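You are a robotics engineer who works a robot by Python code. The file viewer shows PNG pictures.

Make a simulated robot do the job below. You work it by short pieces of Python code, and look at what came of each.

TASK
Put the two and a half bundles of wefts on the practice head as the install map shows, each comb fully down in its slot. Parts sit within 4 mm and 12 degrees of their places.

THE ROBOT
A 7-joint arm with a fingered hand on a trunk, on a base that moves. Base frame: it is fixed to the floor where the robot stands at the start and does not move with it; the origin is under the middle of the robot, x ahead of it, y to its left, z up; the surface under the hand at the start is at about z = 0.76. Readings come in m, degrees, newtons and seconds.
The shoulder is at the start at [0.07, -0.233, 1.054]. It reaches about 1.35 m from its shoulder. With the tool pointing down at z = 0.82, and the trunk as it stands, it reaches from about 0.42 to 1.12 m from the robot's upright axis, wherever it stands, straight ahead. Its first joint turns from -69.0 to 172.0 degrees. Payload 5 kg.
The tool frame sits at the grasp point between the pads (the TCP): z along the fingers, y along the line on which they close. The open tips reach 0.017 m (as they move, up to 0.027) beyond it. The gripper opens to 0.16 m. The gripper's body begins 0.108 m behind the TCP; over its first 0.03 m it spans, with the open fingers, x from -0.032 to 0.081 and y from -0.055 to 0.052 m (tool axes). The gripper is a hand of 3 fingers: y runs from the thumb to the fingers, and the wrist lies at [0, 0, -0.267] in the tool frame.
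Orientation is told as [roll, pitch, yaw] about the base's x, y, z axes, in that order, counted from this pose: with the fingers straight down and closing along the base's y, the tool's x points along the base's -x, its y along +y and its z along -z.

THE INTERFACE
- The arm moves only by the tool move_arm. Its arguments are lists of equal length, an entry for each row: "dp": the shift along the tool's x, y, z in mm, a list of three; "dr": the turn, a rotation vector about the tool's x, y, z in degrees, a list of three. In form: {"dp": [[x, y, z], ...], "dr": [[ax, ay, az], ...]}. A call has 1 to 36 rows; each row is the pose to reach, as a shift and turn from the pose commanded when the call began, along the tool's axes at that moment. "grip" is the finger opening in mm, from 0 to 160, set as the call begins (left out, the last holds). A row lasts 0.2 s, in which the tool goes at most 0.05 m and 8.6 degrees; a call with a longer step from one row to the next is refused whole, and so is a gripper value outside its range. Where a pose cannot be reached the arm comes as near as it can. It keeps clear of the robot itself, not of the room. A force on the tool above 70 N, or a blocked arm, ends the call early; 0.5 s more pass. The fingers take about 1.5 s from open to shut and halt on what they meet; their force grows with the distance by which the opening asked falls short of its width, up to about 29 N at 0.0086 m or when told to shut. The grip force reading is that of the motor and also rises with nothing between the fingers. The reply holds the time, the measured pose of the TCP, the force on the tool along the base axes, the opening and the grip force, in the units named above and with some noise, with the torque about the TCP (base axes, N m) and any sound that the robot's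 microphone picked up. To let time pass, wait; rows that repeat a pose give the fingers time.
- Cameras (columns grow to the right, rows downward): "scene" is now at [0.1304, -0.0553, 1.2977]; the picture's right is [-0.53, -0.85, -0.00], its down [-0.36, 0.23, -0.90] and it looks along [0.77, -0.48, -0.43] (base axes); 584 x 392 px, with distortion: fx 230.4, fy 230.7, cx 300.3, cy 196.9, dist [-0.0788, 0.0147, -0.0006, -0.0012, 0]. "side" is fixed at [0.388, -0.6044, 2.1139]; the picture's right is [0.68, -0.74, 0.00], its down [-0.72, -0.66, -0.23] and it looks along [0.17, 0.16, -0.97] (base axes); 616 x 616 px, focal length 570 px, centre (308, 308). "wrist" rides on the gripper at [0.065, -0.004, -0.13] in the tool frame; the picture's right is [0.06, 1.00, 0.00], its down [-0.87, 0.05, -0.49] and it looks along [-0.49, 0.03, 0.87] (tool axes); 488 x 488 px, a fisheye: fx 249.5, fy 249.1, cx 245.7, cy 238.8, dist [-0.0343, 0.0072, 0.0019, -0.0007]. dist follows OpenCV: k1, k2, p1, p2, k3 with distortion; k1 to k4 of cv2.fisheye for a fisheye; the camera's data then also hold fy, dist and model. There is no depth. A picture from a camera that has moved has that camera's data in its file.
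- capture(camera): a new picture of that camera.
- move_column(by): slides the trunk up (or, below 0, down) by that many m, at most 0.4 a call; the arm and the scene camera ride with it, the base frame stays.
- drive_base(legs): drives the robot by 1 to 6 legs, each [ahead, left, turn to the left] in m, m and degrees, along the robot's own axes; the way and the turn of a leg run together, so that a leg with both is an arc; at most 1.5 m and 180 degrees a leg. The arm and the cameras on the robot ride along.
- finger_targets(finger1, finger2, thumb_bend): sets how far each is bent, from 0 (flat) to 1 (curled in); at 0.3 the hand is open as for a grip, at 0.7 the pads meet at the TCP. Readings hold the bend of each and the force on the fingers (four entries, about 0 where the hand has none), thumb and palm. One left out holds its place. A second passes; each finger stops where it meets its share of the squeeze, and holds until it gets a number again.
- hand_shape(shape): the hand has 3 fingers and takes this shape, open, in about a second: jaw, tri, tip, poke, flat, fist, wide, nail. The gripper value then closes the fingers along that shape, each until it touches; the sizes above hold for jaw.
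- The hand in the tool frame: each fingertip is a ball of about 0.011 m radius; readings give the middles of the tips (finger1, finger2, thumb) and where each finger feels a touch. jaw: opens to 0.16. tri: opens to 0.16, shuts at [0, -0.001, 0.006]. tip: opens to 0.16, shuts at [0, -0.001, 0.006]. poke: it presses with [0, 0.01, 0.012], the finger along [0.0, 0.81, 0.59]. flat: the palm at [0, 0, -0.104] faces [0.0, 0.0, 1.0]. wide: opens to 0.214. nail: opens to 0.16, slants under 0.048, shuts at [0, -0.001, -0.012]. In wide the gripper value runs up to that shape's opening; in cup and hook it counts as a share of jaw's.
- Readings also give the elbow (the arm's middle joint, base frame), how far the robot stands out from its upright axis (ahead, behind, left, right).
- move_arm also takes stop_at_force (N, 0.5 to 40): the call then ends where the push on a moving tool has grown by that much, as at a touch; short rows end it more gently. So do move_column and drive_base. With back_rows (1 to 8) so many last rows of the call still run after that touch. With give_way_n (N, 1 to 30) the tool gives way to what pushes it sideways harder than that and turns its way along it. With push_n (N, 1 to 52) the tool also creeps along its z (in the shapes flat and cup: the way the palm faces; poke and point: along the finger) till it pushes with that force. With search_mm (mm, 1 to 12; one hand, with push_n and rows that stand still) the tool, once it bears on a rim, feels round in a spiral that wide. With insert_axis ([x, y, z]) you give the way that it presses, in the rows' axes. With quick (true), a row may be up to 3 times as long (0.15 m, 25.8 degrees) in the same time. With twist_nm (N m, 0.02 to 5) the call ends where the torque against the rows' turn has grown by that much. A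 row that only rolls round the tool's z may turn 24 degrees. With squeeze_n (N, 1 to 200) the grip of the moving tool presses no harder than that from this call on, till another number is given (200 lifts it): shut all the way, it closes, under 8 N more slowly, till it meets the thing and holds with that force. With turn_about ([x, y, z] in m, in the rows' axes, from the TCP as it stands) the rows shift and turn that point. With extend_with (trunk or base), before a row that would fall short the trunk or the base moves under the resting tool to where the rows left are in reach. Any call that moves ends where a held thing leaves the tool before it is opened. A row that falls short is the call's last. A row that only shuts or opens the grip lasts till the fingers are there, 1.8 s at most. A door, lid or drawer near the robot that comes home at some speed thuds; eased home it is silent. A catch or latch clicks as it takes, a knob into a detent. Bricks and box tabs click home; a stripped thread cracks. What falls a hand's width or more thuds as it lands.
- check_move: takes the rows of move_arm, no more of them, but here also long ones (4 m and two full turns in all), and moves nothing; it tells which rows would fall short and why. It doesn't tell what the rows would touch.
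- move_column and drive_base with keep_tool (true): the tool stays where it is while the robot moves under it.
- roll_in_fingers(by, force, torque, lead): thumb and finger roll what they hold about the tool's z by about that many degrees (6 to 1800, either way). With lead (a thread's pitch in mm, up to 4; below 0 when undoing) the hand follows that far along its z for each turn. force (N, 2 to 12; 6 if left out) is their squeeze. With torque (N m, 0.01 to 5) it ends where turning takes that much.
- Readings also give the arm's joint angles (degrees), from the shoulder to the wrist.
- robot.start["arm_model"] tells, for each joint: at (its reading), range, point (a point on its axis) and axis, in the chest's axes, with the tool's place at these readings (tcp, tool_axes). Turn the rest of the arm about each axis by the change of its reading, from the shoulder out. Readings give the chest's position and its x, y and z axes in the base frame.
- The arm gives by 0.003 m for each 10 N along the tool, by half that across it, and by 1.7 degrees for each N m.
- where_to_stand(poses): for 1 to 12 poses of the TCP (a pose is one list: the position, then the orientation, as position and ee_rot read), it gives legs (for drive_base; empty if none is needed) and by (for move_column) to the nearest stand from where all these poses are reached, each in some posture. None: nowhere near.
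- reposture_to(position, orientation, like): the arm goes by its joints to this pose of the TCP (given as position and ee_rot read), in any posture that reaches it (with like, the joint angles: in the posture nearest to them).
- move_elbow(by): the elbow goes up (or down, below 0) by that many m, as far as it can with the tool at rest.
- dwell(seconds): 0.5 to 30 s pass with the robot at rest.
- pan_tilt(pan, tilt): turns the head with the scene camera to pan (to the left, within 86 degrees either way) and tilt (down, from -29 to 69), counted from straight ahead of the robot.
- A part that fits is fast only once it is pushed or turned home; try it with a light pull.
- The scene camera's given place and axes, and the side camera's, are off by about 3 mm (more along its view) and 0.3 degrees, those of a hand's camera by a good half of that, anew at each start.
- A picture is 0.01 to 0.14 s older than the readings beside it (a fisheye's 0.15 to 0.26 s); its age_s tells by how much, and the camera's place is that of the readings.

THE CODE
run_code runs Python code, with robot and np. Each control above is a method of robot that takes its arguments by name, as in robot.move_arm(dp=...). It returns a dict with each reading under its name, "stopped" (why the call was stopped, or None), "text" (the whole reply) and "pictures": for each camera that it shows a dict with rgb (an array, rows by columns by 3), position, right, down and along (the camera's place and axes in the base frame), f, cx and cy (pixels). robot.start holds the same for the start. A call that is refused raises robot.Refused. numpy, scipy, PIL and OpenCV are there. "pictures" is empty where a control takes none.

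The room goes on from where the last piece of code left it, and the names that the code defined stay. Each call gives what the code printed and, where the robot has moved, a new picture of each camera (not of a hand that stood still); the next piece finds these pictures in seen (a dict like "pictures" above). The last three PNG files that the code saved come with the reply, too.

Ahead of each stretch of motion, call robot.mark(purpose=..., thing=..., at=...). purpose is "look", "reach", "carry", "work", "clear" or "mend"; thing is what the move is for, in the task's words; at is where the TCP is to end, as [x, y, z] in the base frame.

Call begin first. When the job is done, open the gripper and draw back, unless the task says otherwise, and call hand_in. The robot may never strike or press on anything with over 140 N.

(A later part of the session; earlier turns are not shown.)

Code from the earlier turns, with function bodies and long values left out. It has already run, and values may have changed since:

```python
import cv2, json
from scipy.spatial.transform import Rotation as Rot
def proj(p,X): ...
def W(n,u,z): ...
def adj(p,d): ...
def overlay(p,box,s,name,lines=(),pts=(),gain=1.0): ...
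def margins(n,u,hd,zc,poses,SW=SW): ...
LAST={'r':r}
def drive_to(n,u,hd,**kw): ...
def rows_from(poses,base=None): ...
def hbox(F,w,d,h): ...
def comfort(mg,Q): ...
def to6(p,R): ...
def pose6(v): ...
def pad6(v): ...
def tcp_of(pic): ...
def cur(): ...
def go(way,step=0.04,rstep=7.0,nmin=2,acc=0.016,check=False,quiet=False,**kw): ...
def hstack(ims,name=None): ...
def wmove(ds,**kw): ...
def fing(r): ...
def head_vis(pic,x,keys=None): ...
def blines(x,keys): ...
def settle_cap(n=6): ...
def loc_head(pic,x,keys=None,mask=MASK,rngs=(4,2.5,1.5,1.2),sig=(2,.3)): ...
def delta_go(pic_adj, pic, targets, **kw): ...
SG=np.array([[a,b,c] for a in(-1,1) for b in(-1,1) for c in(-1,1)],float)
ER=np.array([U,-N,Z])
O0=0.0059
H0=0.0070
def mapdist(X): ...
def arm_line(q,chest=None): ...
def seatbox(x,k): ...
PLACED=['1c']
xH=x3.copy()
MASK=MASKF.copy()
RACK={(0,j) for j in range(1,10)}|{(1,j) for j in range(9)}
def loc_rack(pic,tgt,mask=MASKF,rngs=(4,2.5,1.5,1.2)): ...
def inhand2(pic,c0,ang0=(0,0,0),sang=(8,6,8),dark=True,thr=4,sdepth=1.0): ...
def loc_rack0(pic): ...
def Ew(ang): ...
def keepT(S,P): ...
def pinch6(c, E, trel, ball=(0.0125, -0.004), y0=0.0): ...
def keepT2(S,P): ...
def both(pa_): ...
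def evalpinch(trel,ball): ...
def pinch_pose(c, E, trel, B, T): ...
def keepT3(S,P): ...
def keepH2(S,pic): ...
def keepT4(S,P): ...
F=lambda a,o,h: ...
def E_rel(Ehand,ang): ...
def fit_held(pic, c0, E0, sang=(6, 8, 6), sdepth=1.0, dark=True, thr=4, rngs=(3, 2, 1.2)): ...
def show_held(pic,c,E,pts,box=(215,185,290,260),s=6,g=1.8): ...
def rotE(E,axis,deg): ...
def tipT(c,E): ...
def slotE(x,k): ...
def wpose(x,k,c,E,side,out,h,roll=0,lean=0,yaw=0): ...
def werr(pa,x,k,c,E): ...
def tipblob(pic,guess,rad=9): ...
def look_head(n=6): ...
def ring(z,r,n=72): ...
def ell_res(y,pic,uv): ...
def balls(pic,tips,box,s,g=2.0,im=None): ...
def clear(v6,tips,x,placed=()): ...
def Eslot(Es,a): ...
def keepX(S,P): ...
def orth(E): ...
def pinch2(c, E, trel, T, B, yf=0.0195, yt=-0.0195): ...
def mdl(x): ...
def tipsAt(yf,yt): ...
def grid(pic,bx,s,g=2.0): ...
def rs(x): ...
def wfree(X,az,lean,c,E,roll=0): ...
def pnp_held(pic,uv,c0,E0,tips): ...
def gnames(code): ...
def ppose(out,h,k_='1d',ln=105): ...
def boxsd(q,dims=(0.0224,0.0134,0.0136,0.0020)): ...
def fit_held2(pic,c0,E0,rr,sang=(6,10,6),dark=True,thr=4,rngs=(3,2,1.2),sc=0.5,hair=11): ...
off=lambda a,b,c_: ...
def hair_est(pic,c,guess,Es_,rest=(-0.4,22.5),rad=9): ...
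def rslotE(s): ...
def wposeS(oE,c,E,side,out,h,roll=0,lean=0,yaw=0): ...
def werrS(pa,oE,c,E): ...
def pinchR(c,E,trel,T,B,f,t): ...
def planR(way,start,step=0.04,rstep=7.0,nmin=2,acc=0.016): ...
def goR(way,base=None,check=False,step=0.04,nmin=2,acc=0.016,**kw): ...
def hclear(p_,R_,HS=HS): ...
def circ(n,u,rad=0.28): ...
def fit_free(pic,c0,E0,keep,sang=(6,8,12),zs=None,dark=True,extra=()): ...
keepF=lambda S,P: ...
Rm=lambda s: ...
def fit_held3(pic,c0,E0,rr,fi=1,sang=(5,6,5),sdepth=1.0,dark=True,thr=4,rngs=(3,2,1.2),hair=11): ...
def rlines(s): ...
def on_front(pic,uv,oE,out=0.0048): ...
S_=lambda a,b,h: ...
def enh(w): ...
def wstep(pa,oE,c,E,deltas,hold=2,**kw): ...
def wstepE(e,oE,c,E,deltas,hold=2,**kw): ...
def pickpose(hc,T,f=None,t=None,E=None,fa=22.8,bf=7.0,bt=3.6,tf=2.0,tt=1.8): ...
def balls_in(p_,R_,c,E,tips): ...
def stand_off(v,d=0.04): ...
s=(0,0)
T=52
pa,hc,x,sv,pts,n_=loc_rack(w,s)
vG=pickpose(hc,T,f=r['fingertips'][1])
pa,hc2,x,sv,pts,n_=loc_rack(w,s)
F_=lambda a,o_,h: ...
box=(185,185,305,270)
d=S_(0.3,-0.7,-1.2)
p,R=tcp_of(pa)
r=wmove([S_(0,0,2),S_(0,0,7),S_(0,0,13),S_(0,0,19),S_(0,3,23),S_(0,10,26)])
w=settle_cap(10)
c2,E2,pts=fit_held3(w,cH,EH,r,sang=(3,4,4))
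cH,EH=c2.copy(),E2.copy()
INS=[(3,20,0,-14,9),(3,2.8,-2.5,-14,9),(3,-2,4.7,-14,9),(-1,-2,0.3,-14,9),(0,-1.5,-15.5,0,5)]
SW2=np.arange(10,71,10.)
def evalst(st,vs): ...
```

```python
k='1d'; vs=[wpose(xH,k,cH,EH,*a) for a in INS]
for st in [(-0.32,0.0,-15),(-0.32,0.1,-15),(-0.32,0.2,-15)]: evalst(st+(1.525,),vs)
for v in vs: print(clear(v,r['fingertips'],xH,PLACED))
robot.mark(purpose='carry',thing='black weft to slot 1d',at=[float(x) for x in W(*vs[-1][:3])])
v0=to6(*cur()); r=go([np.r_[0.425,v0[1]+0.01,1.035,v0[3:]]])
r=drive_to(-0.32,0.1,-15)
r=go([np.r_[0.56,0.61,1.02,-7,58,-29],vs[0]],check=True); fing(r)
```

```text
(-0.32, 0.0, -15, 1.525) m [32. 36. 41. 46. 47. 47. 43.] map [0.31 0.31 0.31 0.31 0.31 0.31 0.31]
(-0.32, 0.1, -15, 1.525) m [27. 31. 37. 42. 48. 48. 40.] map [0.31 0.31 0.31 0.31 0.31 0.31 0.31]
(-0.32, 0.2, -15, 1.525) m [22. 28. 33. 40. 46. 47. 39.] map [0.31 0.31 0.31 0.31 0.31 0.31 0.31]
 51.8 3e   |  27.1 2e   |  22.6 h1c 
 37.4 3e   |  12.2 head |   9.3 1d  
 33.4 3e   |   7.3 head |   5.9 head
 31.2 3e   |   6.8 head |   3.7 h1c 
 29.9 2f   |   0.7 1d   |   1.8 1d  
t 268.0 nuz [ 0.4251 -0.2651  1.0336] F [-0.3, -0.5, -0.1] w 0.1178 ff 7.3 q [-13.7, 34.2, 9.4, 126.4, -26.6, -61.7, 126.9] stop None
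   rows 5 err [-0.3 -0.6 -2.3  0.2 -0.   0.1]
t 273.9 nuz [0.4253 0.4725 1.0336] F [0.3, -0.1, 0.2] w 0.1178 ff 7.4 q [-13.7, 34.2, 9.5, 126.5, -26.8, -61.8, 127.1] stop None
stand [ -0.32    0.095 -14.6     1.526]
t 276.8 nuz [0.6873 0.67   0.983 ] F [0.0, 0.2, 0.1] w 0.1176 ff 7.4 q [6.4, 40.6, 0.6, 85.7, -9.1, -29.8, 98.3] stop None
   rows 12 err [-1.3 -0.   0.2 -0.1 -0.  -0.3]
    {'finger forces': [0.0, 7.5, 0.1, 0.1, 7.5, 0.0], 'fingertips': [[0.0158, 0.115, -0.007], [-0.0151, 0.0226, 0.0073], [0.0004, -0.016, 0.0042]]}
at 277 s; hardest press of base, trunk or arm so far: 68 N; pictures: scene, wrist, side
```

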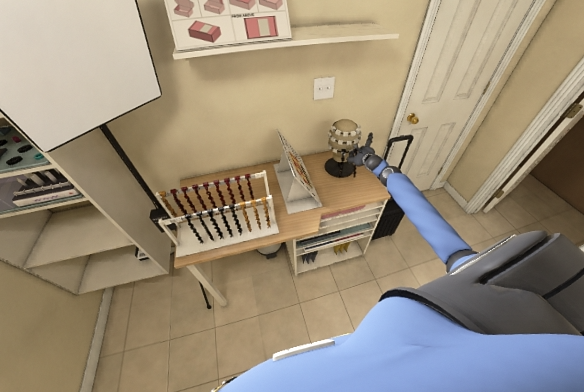

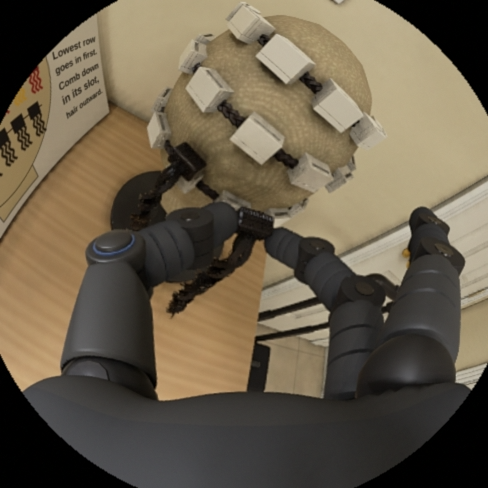

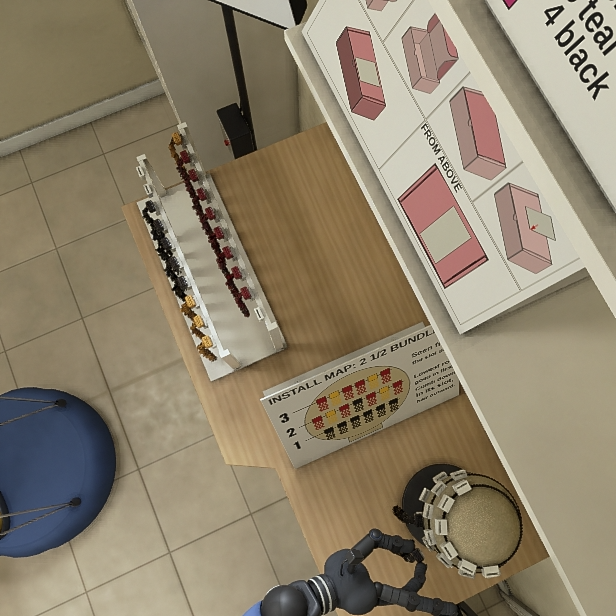

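```python
def head_mask(pic,base=None):
    m=(MASK if base is None else base).copy()
    for k_ in PLACED:
        o_,E_=slotE(xH,k_)
        if (pic['position']-o_)@E_[1]<-0.05: continue
        P_=proj(pic,o_+(np.array([0,O0,H0])+SG*[0.0135,0.009,0.009])@E_)
        cv2.fillConvexPoly(m,cv2.convexHull(np.clip(P_,-500,1000).astype(np.int32)),1)
        for a,rad in [((0.016,0.005),.011),((0.023,-0.003),.012),((0.027,-0.014),.014),((0.028,-0.028),.016),((0.028,-0.044),.018),((0.028,-0.06),.019),((0.028,-0.08),.02),((0.028,-0.1),.021),((0.028,-0.125),.022)]:
            X=o_+np.array([0,a[0],a[1]])@E_; q=np.clip(proj(pic,X)[0],-500,1000); cv2.circle(m,(int(q[0]),int(q[1])),int(rad*249/np.linalg.norm(X-pic['position'])),1,-1)
    return m
def look_head(n=8,base=None):
    w=settle_cap(n); d,sv,a,b=loc_head(w,xH,mask=head_mask(w,base),sig=(3,.4))
    if np.abs(d[:3]).max()>2 or sv>0.8:
        w1=adj(w,d); d2,sv,a,b=loc_head(w1,xH,mask=head_mask(w1,base),sig=(3,.4),rngs=(2,1.5,1.2)); w=w1; print('  head',(d+d2).round(1),round(sv,2),a,b); return adj(w,d2)
    print('  head',d.round(1),round(sv,2),a,b); return adj(w,d)
pa=look_head(10); oE=slotE(xH,k)
c2,E2,pts=fit_held3(pa,cH,EH,r,sang=(2,3,2)); print(werr(pa,xH,k,cH,EH),werr(pa,xH,k,c2,E2))
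box=(200,180,310,265)
hstack([overlay(pa,(130,0,400,260),2.2,None,blines(xH,head_vis(pa,xH)),gain=1.3),show_held(pa,c2,E2,pts,box=box,s=6)],'a.png')
```

```text
head [-2.6 -2.   0.2  0.  -0.1  0.7] 0.48 87 91
  held [-0.0011  0.0047  0.0062] [ 1.2 -0.7 -1. ] sd 0.89 43 balls [array([20.2,  6.7, -0.4]), array([-21.4,   3.8,  -0.1])]
[  4.3  22.    0.6 -14.1   9.1   0.7] [  4.   22.    1.1 -12.8   8.5  -0.3]
at 277 s; hardest press of base, trunk or arm so far: 68 N; pictures: a.png
```

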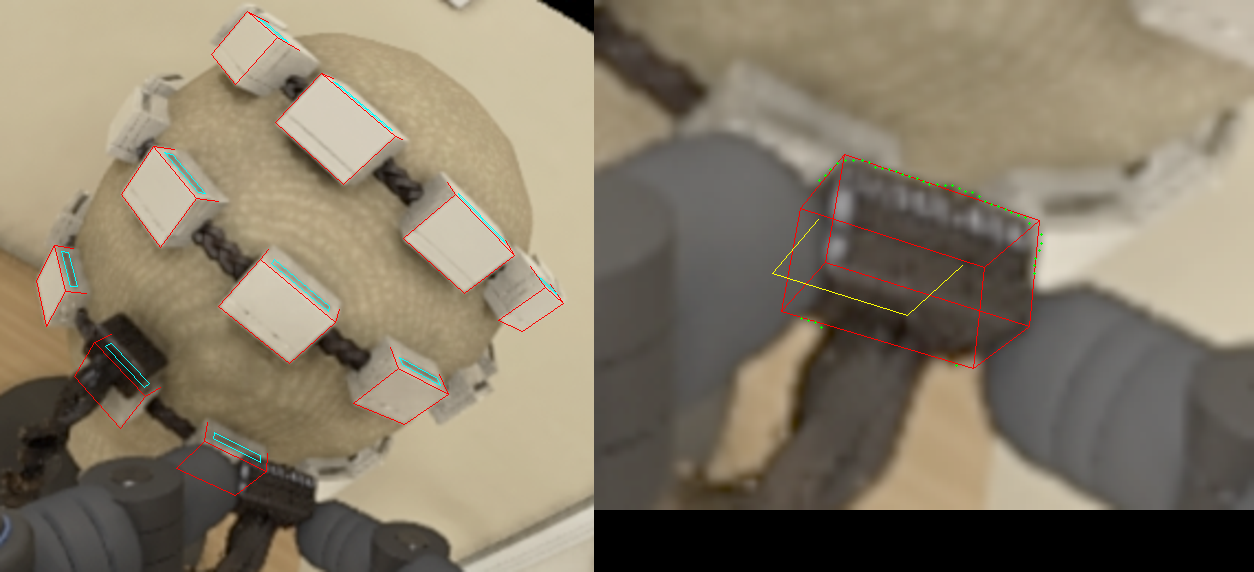

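```python
cH,EH=(cH+2*c2)/3,orth(EH+2*E2)
def wseq(base,oE,c,E,seq,hold=0,**kw):
    # base: the hand's pose now (as the camera sees it); seq: comb-tip poses in the slot frame
    Pz=[pose6(wposeS(oE,c,E,*a)) for a in seq]; dp,dr=rows_from(Pz+[Pz[-1]]*hold,base)
    r=robot.move_arm(dp=dp,dr=dr,**kw); LAST['r']=r; f=np.array(r.get('mean force') or r['wrist_force'])
    print('t',r['time'],'F',(oE[1]@f).round(2),'mean' if r.get('mean force') else '','ff',r['finger forces'][1],r['finger forces'][4],'tips',(np.array(r['fingertips'][1:])[:,1:]*1e3).round(1).tolist(),r['stopped']); return r,Pz[-1]
e=werrS(pa,oE,cH,EH); B_=np.array([3,2.8,-2.5,-14,9,0]); mix=lambda a,b,s_:np.array(a)*(1-s_)+np.array(b)*s_
r,base=wseq(tcp_of(pa),oE,cH,EH,[mix(e,B_,.25),mix(e,B_,.6),mix(e,B_,.82),mix(e,B_,.94),B_],hold=3)
pb=look_head(10); print(werrS(pb,oE,cH,EH)); c2,E2,pts=fit_held3(pb,cH,EH,r,sang=(2,6,2)); print(werrS(pb,oE,c2,E2))
hstack([overlay(pb,box,6,None,blines(xH,[k]),gain=1.8),show_held(pb,cH,EH,pts,box=box,s=6)],'a.png')
```

```text
t 279.1 F [-0.24  3.98  2.24] mean ff 7.8 7.9 tips [[22.6, 7.3], [-15.2, 2.8]] None
  head [-1.6 -2.4  0.5 -0.   0.   0.6] 0.44 85 90
[  4.2   4.   -2.1 -13.9   8.8  -0.1]
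  held [-0.0021  0.0046  0.0061] [ 4.2 -5.3  1. ] sd 0.77 40 balls [array([19.8,  6.5,  1.1]), array([-20.9,   4.1,  -0.6])]
[ 3.1  6.4 -3.7 -9.8  3.4  0.6]
at 279 s; hardest press of base, trunk or arm so far: 68 N; pictures: scene, wrist, side, a.png
```

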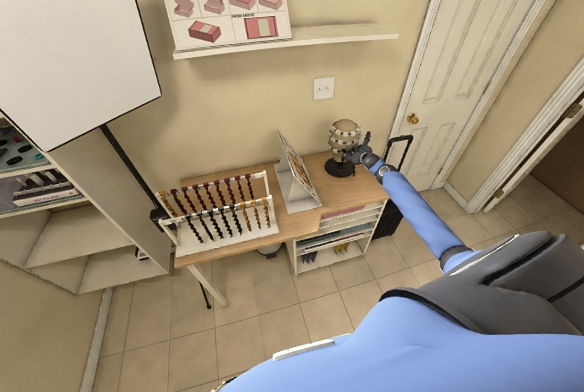

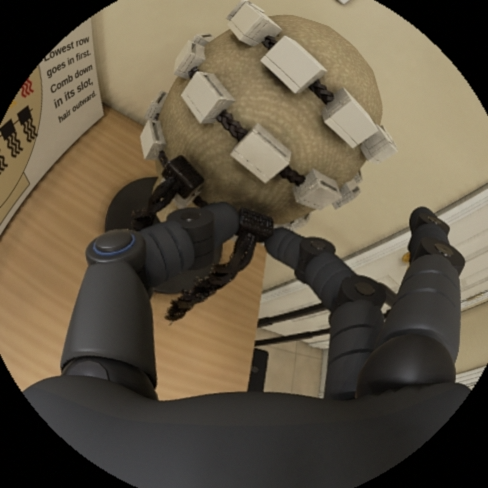

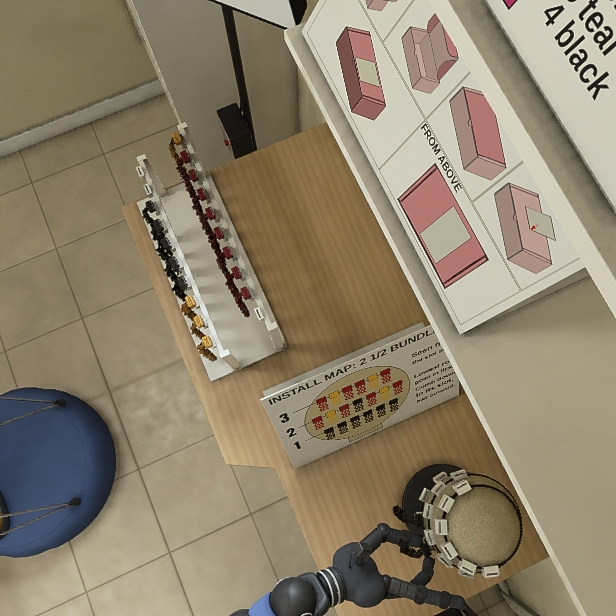

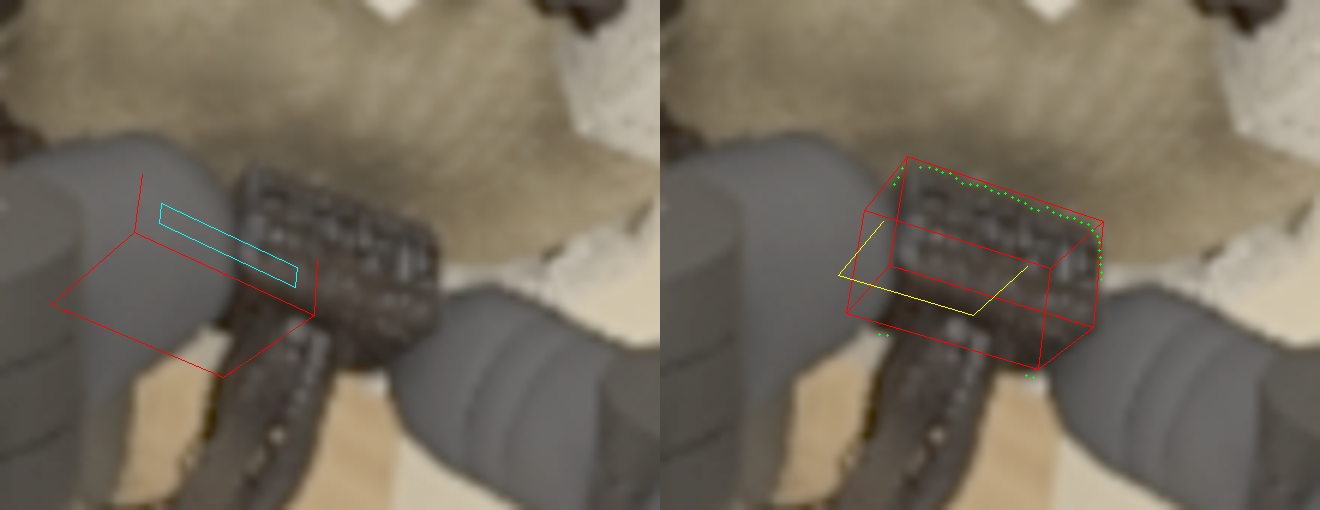

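```python
r,base=wseq(base,oE,cH,EH,[(3,3.7,-1.8,-14,9),(3,4.2,-0.8,-14,9)],hold=4)
pb=look_head(10); print(werrS(pb,oE,cH,EH)); c2,E2,pts=fit_held3(pb,cH,EH,r,sang=(2,6,2)); print(werrS(pb,oE,c2,E2))
hstack([show_held(pb,cH,EH,pts,box=box,s=6)],'a.png')
```

```text
t 280.4 F [-1.12  2.03 -0.5 ] mean ff 7.7 8.4 tips [[22.6, 7.3], [-15.6, 2.7]] None
  head [-1.8 -0.5 -0.3 -0.  -0.   0.6] 0.44 83 90
[  4.6   4.6  -1.2 -13.8   8.8  -0.1]
  held [-0.0019  0.0045  0.0059] [ 3.  -4.5  0.1] sd 0.85 38 balls [array([20.2,  6.1,  0.6]), array([-21.2,   4.2,   0.1])]
[  3.8   6.8  -2.5 -10.8   4.3  -0.4]
at 280 s; hardest press of base, trunk or arm so far: 68 N; pictures: scene, wrist, side, a.png
```

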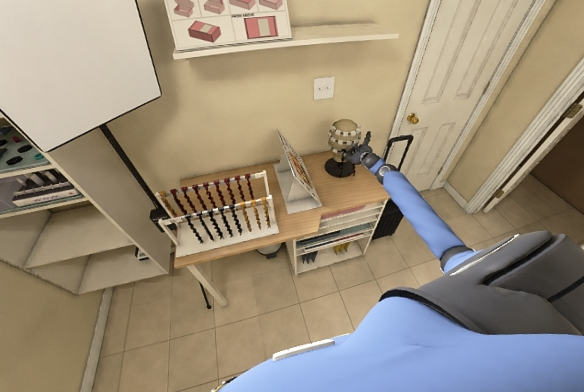

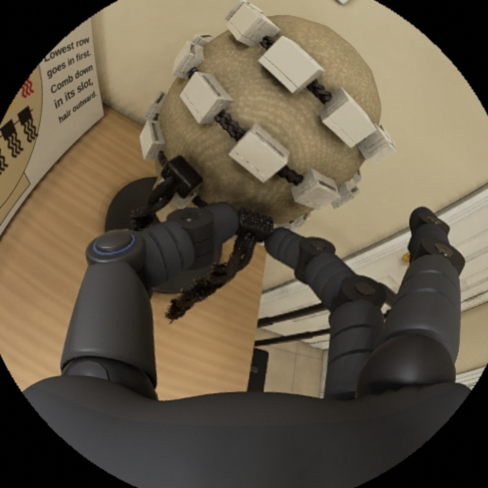

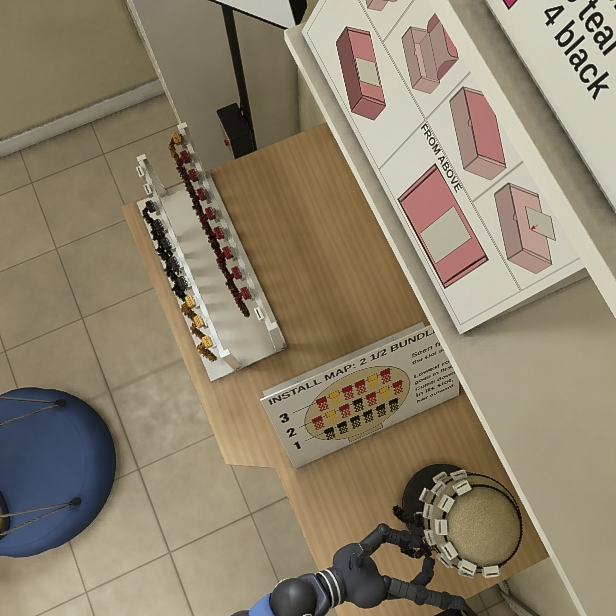

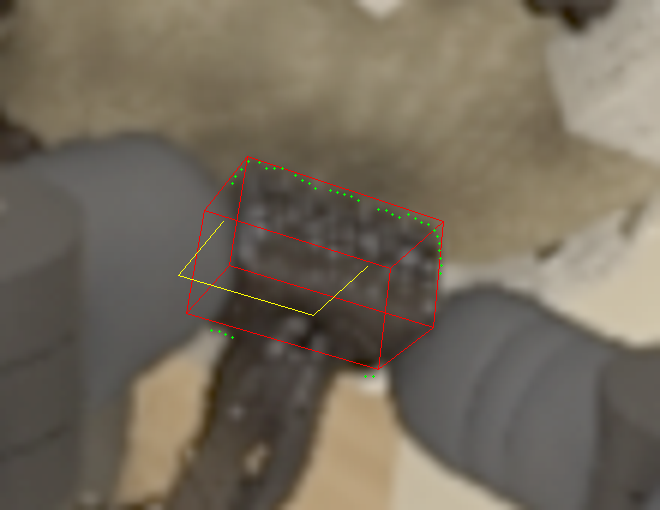

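```python
O_=0.8
r,base=wseq(base,oE,cH,EH,[(2.3,5.3,2.5,-14,9),(2,4.5,5.3,-14,9),(2,O_+1,5.8,-14,9),(2,O_,4.8,-14,9),(2,O_,2.5,-14,9),(2,O_,0.6,-14,9)],hold=4)
pb=look_head(10); print(werrS(pb,oE,cH,EH)); c2,E2,pts=fit_held3(pb,cH,EH,r,sang=(2,6,2)); print(werrS(pb,oE,c2,E2))
hstack([show_held(pb,cH,EH,pts,box=box,s=6)],'a.png')
```

```text
t 282.5 F [0.06 1.64 2.58] mean ff 8.3 7.7 tips [[23.6, 6.9], [-15.1, 3.1]] None
  head [-3.  -1.7  0.4 -0.1 -0.   0.6] 0.46 96 96
[  2.8   0.5   1.7 -13.9   9.   -0. ]
  held [-0.0016  0.0062  0.007 ] [ 2.  -0.1  1.5] sd 0.77 44 balls [array([19.2,  8.1,  1.1]), array([-22.3,   4.7,   0.3])]
[  3.5  -0.1   1.7 -12.1   8.7   1.6]
at 284 s; hardest press of base, trunk or arm so far: 68 N; pictures: scene, wrist, side, a.png
```

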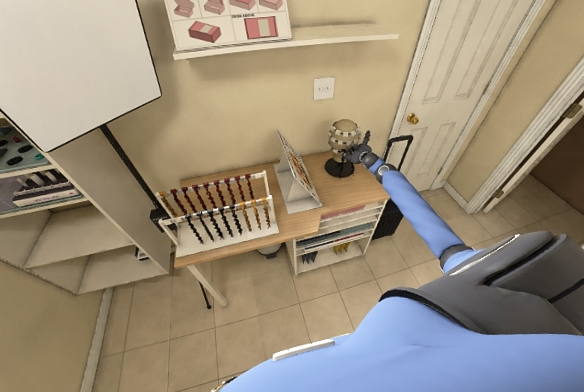

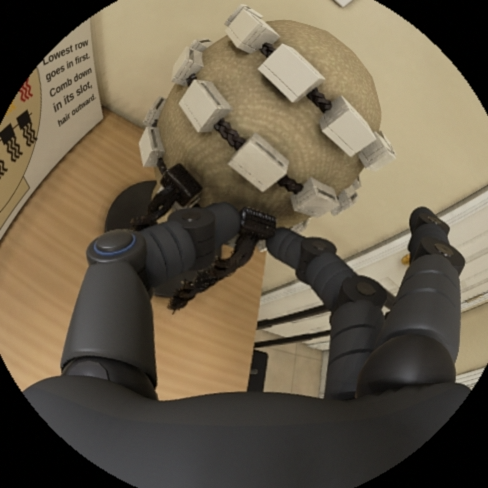

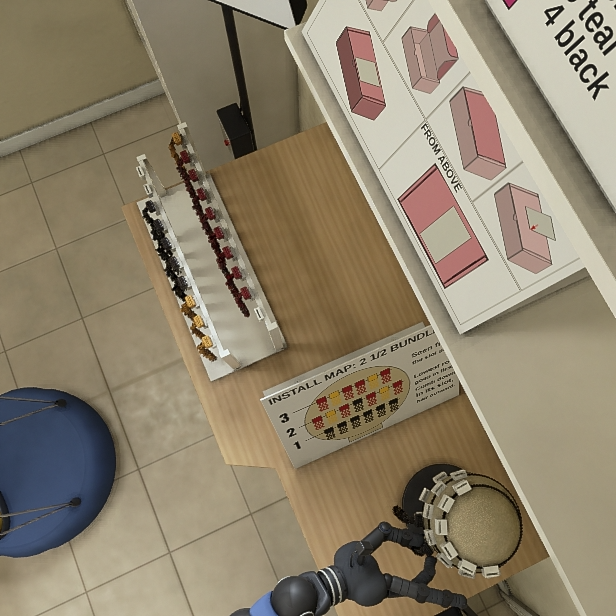

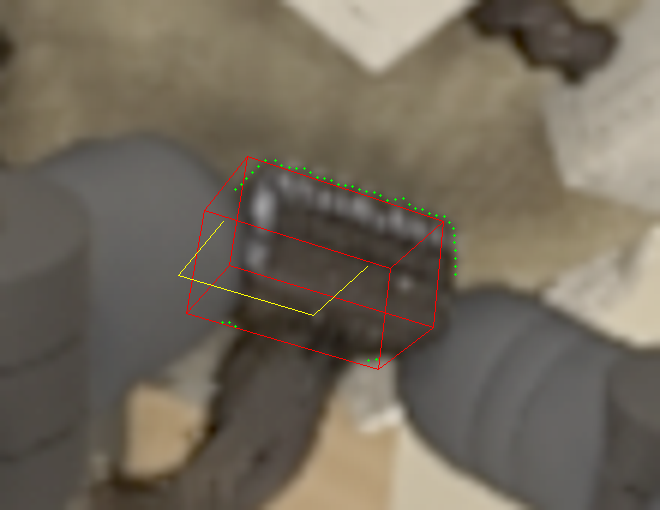

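```python
r,base=wseq(base,oE,cH,EH,[(1.5,1.6,1.0,-14,9),(1.2,2.5,1.0,-14,9),(1,3.2,0.8,-14,9)],hold=4)
pb=look_head(10); print(werrS(pb,oE,cH,EH)); c2,E2,pts=fit_held3(pb,cH,EH,r,sang=(2,6,2)); print(werrS(pb,oE,c2,E2))
hstack([show_held(pb,cH,EH,pts,box=box,s=6)],'a.png')
```

```text
t 285.4 F [ 0.66 -0.56  1.68] mean ff 8.1 7.1 tips [[23.6, 6.9], [-15.1, 3.1]] None
  head [-3.2 -2.2  0.5 -0.  -0.1  0.6] 0.44 93 96
[  2.4   2.8   0.4 -13.9   9.1  -0.1]
  held [-0.001   0.0063  0.0065] [ 0.2 11.8 -0. ] sd 0.58 41 balls [array([19.6,  7.4,  1.3]), array([-22. ,   5.1,   1.3])]
[  3.2  -1.7   3.7 -13.7  20.8   1.3]
at 285 s; hardest press of base, trunk or arm so far: 68 N; pictures: scene, wrist, side, a.png
```

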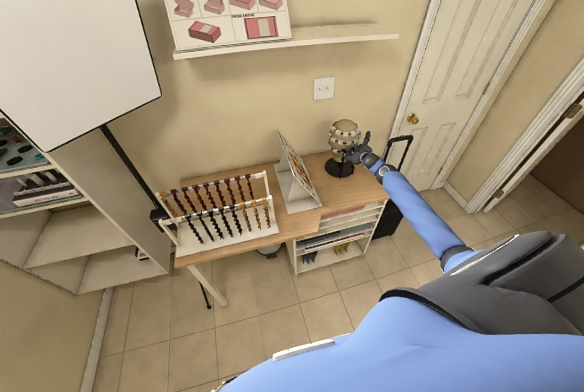

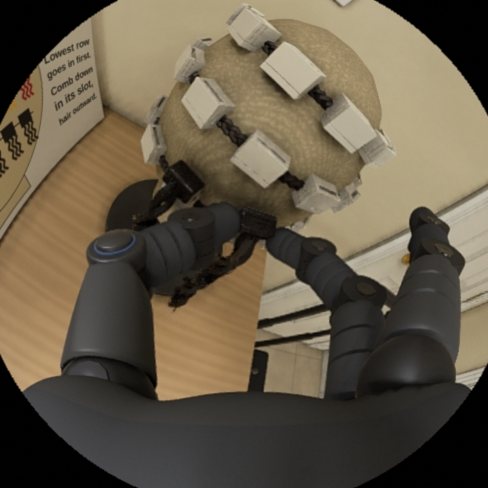

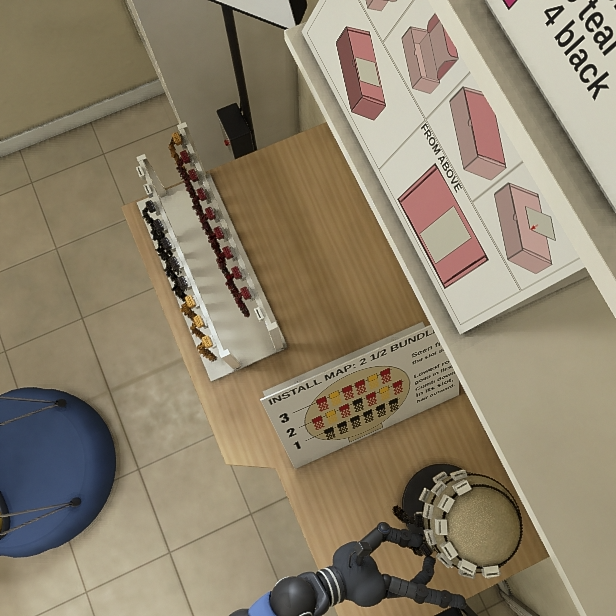

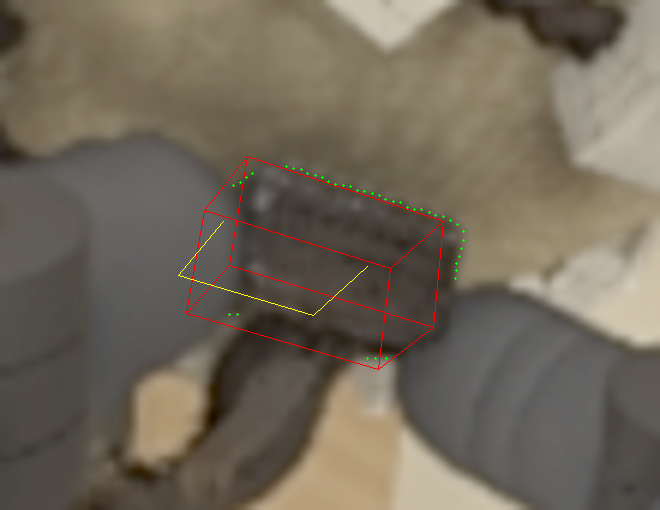

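```python
r,base=wseq(base,oE,cH,EH,[(1,3.2,2.5,-14,9),(1,3.2,4.3,-14,9)],hold=3)
pb=look_head(16); print(werrS(pb,oE,cH,EH)); c3,E3,pts=fit_held3(pb,c2,E2,r,sang=(2,6,2)); print(werrS(pb,oE,c3,E3))
hstack([show_held(pb,c3,E3,pts,box=box,s=6)],'a.png')
```

```text
t 286.5 F [ 0.13 -0.09  0.  ] mean ff 7.6 7.6 tips [[23.6, 6.9], [-15.1, 3.1]] None
  head [-1.1 -1.5 -0.6  0.  -0.   0.5] 0.53 92 96
[  1.8   3.2   3.7 -13.8   8.9  -0.1]
  held [-0.0011  0.0056  0.0064] [-2.9 -6.  -1.3] sd 0.99 37 balls [array([20.4,  6.7, -0.4]), array([-21.2,   5.5,   2. ])]
[  3.5   0.9   5.7 -16.3  14.9  -1.2]
at 287 s; hardest press of base, trunk or arm so far: 68 N; pictures: scene, wrist, side, a.png
```

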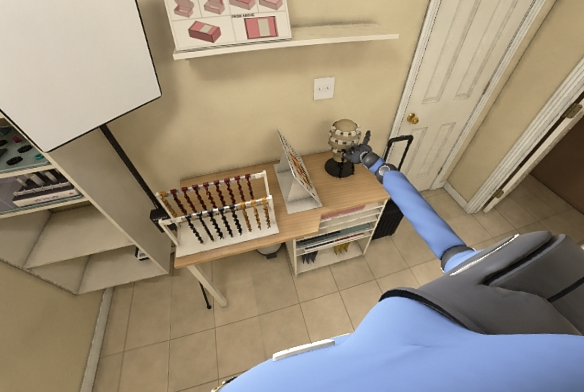

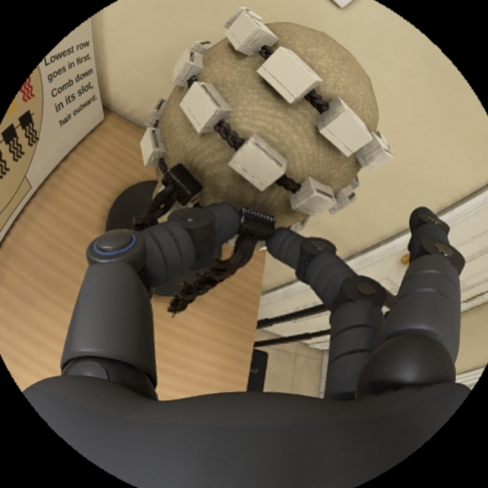

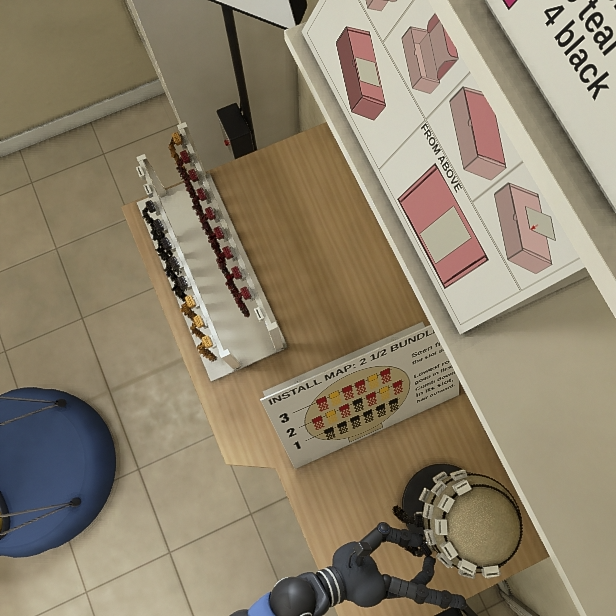

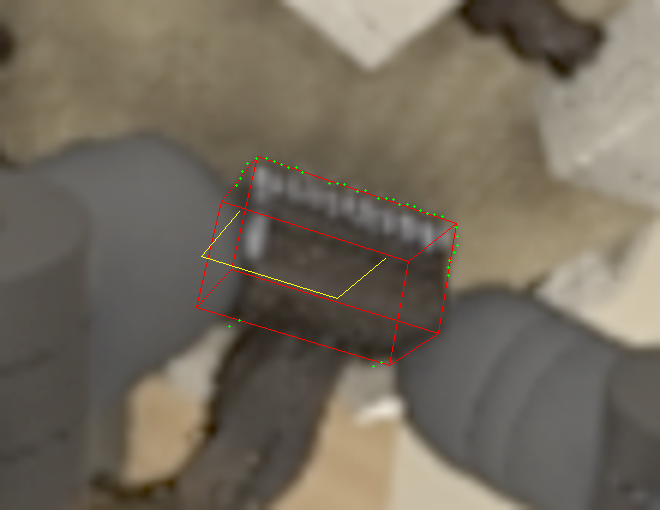

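```python
c3,E3,pts=fit_held3(pb,cH+[0,0.0012,0],EH,r,sang=(2,4,2)); print(werrS(pb,oE,c3,E3))
c4,E4,pts4=fit_held3(pa,cH,EH,r,sang=(2,4,2)); print(werrS(pb,oE,c4,E4))
hstack([show_held(pa,c4,E4,pts4,box=box,s=6),show_held(pb,c3,E3,pts,box=box,s=6)],'a.png')
```

```text
held [-0.0011  0.0057  0.0059] [-2.7 -0.2 -1.3] sd 1.07 39 balls [array([20.3,  6.4, -1.4]), array([-21.3,   5.1,   1.2])]
[  3.6   3.5   4.8 -16.3   8.8  -1.6]
  held [-0.0009  0.0046  0.0064] [2.2 6.9 0.6] sd 1.04 43 balls [array([21.1,  7.4,  1.7]), array([-20.5,   4.8,   0.5])]
[  0.5   0.4   5.  -11.7  15.6   1.5]
at 287 s; hardest press of base, trunk or arm so far: 68 N; pictures: a.png
```

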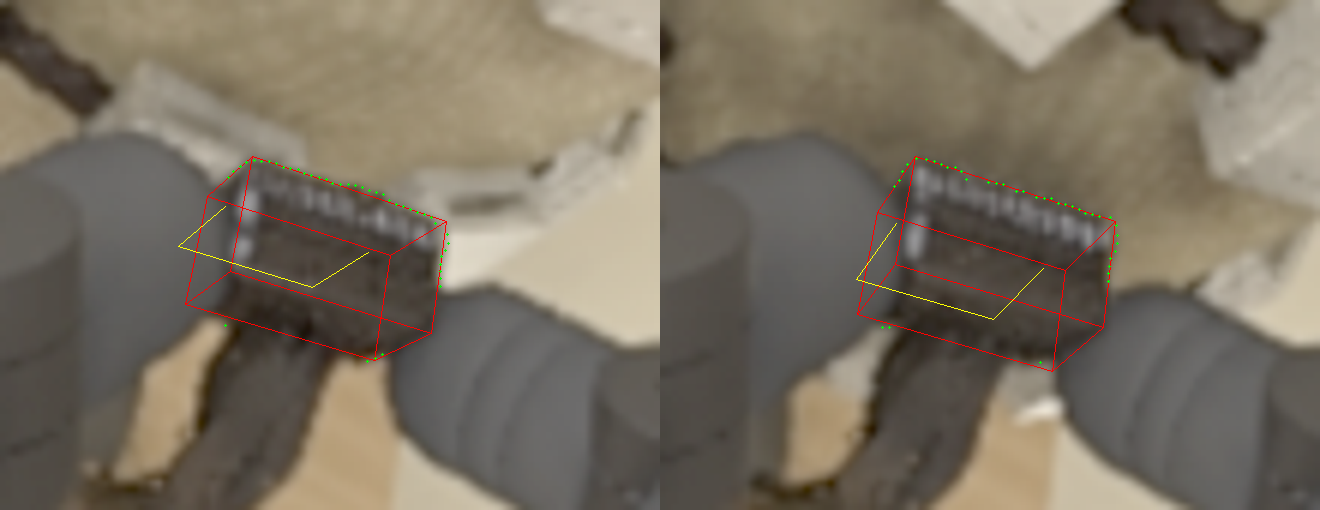

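```python
O_=2.4
r,base=wseq(base,oE,cH,EH,[(1,O_,3.5,-14,9),(1,O_,2,-14,9),(1,O_,0.5,-14,9)],hold=4)
pb=look_head(10); print(werrS(pb,oE,cH,EH))
hstack([show_held(pb,c3,E3,np.zeros((0,2)),box=box,s=5)],'a.png')
```

```text
t 288.8 F [ 0.39 -0.01 -0.09] mean ff 7.6 7.5 tips [[23.6, 6.9], [-15.1, 3.1]] None
  head [-3.7 -2.   0.  -0.  -0.1  0.7] 0.45 92 96
[  2.3   2.2   0.7 -13.8   9.   -0. ]
at 289 s; hardest press of base, trunk or arm so far: 68 N; pictures: scene, wrist, side, a.png
```

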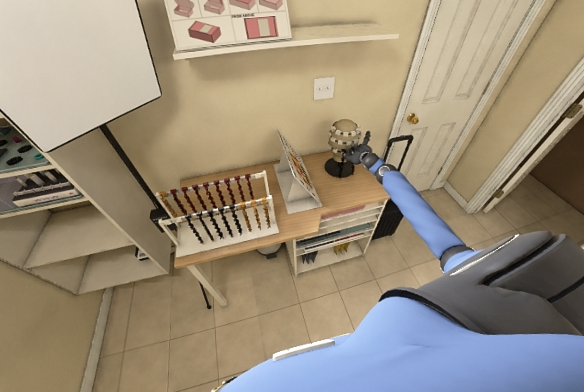

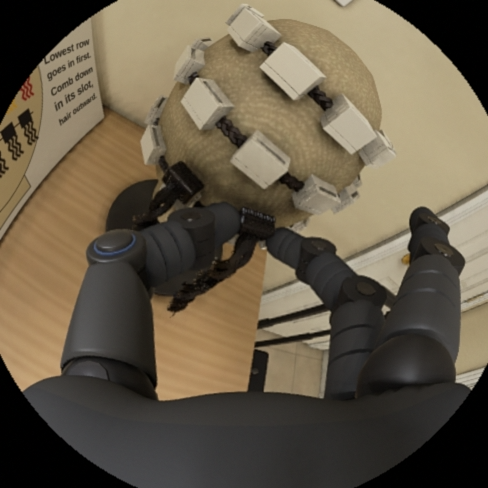

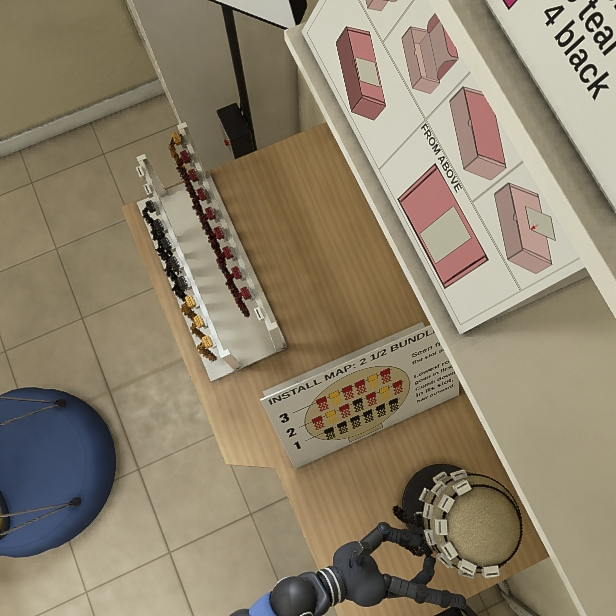

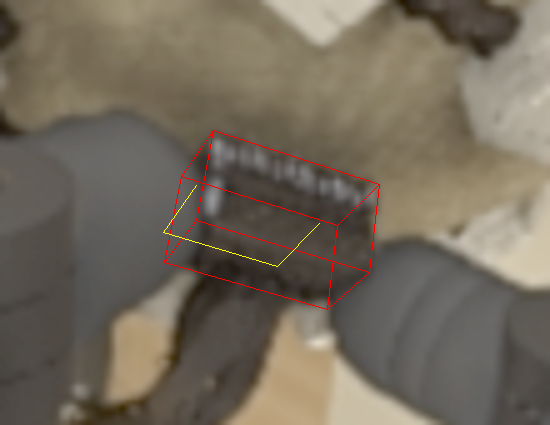

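```python
r,base=wseq(base,oE,cH,EH,[(-0.8,O_,0.5,-14,9),(-2.3,O_,0.5,-14,9),(-3.0,O_,0.2,-13,9),(-3.0,O_,-0.8,-10,8),(-3.0,O_,-2,-7,7)],hold=4)
pb=look_head(10); print(werrS(pb,oE,cH,EH))
hstack([show_held(pb,c3,E3,np.zeros((0,2)),box=box,s=5)],'a.png')
```

```text
t 290.7 F [2.69 1.24 1.54] mean ff 8.6 5.5 tips [[23.6, 6.9], [-15.1, 3.1]] None
  head [-3.  -2.3 -0.1 -0.  -0.   0.7] 0.56 77 78
[-1.6  2.3 -2.1 -6.8  7.  -0.2]
at 291 s; hardest press of base, trunk or arm so far: 68 N; pictures: scene, wrist, side, a.png
```

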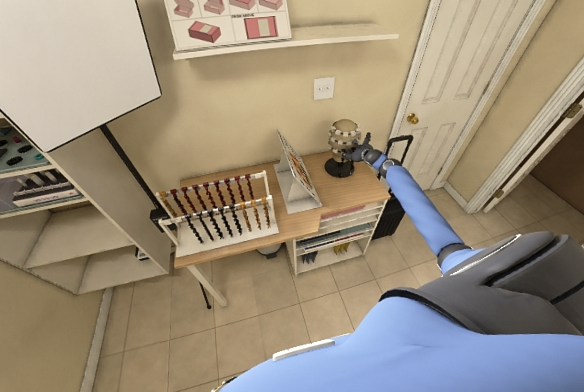

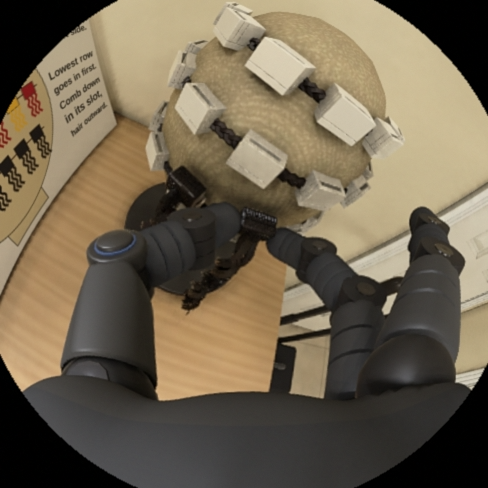

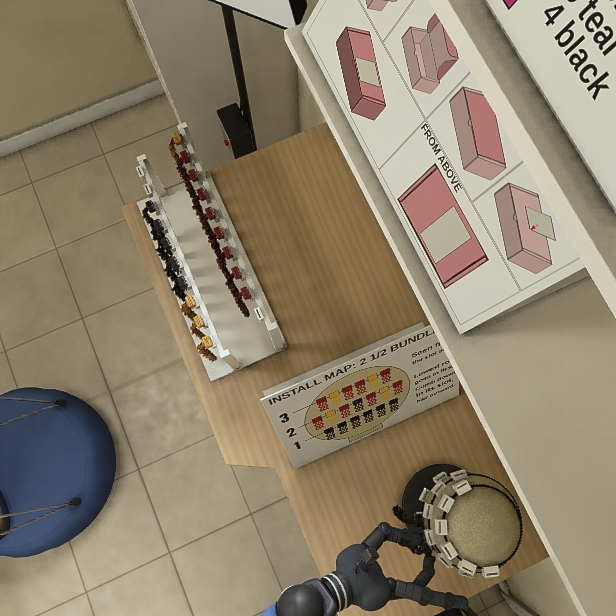

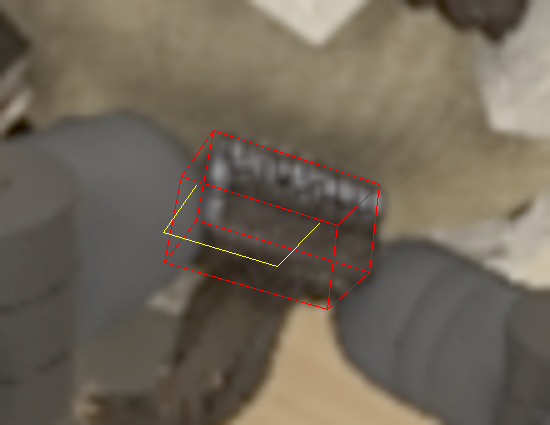

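```python
r,base=wseq(base,oE,cH,EH,[(-2,2.5,-3.5,-5,6),(-1.5,2.5,-6,-3,4),(-1.3,2.4,-9,-1,2.5),(-1.3,2.2,-11.5,0,1.5)],hold=4)
pb=look_head(10); print(werrS(pb,oE,cH,EH),clear(to6(*tcp_of(pb)),r['fingertips'],xH,PLACED))
hstack([overlay(pb,box,5,None,seatbox(xH,k),gain=1.8)],'a.png')
```

```text
t 292.6 F [-3.74  3.39 10.65] mean ff 7.5 10.9 tips [[23.6, 6.9], [-15.1, 3.1]] None
  head [-1.9 -1.9 -0.6 -0.2 -0.1  0.5] 0.49 72 74
[-1.9  3.  -8.   0.1  1.8  0. ]  29.5 2f   |   8.8 1d   |   9.3 1d
at 293 s; hardest press of base, trunk or arm so far: 68 N; pictures: scene, wrist, side, a.png
```

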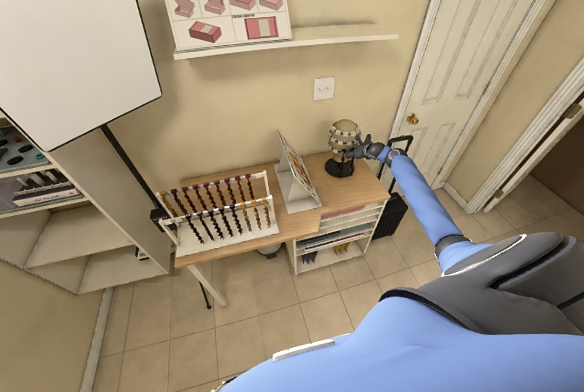

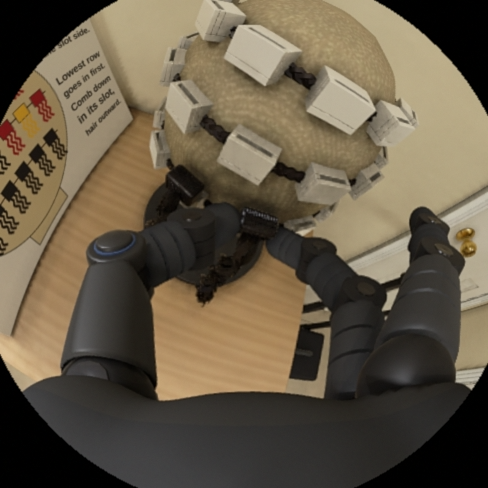

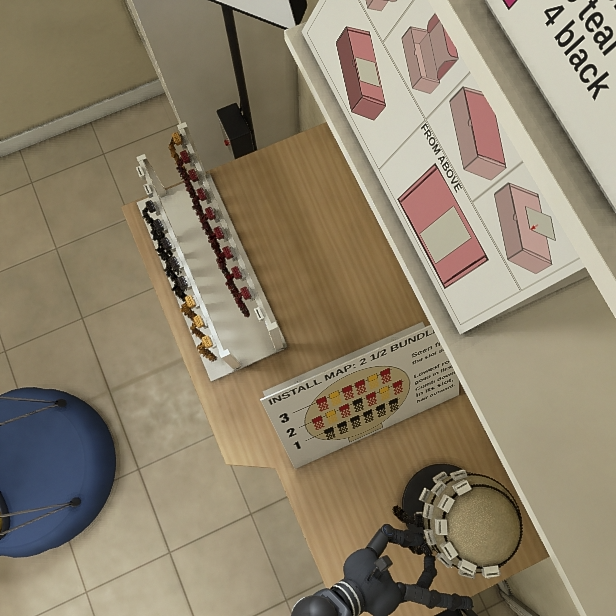

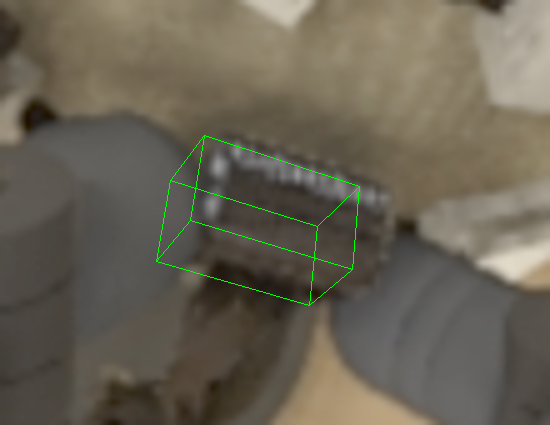

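```python
p,R=tcp_of(pb); print('torque',oE[1]@np.array(r['ft_torque']),'tip-tcp',(oE[1]@R@tipT(cH,EH)*1e3).round(1),r['touch'])
c4,E4,pts4=fit_held3(pb,c3,E3,r,sang=(5,4,5),sdepth=4); print(werrS(pb,oE,c4,E4))
r,base=wseq(base,oE,cH,EH,[(-1.8,2.3,-9,-1,2),(-2.2,2.4,-6.5,-2,3),(-2.2,2.4,-5,-2.5,3)],hold=4); print('torque',oE[1]@np.array(r['ft_torque']))
pb2=look_head(10); print(werrS(pb2,oE,cH,EH))
c5,E5,pts5=fit_held3(pb2,c3,E3,r,sang=(5,4,5),sdepth=3); print(werrS(pb2,oE,c5,E5))
hstack([show_held(pb,c3,E3,pts4,box=box,s=6),show_held(pb2,c3,E3,pts5,box=box,s=6)],'a.png')
```

```text
torque [-0.0193  0.1193 -0.05  ] tip-tcp [  5.5 -11.3 -24.7] [None, [-0.0128, 0.0163, 0.0075], [-0.0032, -0.0061, 0.0047]]
  held [-0.0016  0.007   0.0075] [-3.1  2.  -2.6] sd 0.66 40 balls [array([19.1,  6.7, -1.2]), array([-22.3,   7.1,   3.6])]
[ 3.2  1.4 -7.8 -5.7  3.7 -4. ]
t 294.8 F [-0.28  0.43 -0.03] mean ff 7.4 7.7 tips [[23.6, 6.9], [-15.1, 3.1]] None
torque [-0.0246 -0.014   0.02  ]
  head [-3.2 -0.  -0.5 -0.3 -0.2  0.5] 0.48 80 84
[-1.2  1.9 -5.4 -2.3  2.9 -0.1]
  held [-0.0016  0.0061  0.007 ] [ 6.  -0.9  2.9] sd 0.9 42 balls [array([19.3,  8. ,  1.4]), array([-22.2,   4.6,  -0.3])]
[-1.1  1.8 -5.7  1.   1.8  1.5]
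at 295 s; hardest press of base, trunk or arm so far: 68 N; pictures: scene, wrist, side, a.png
```

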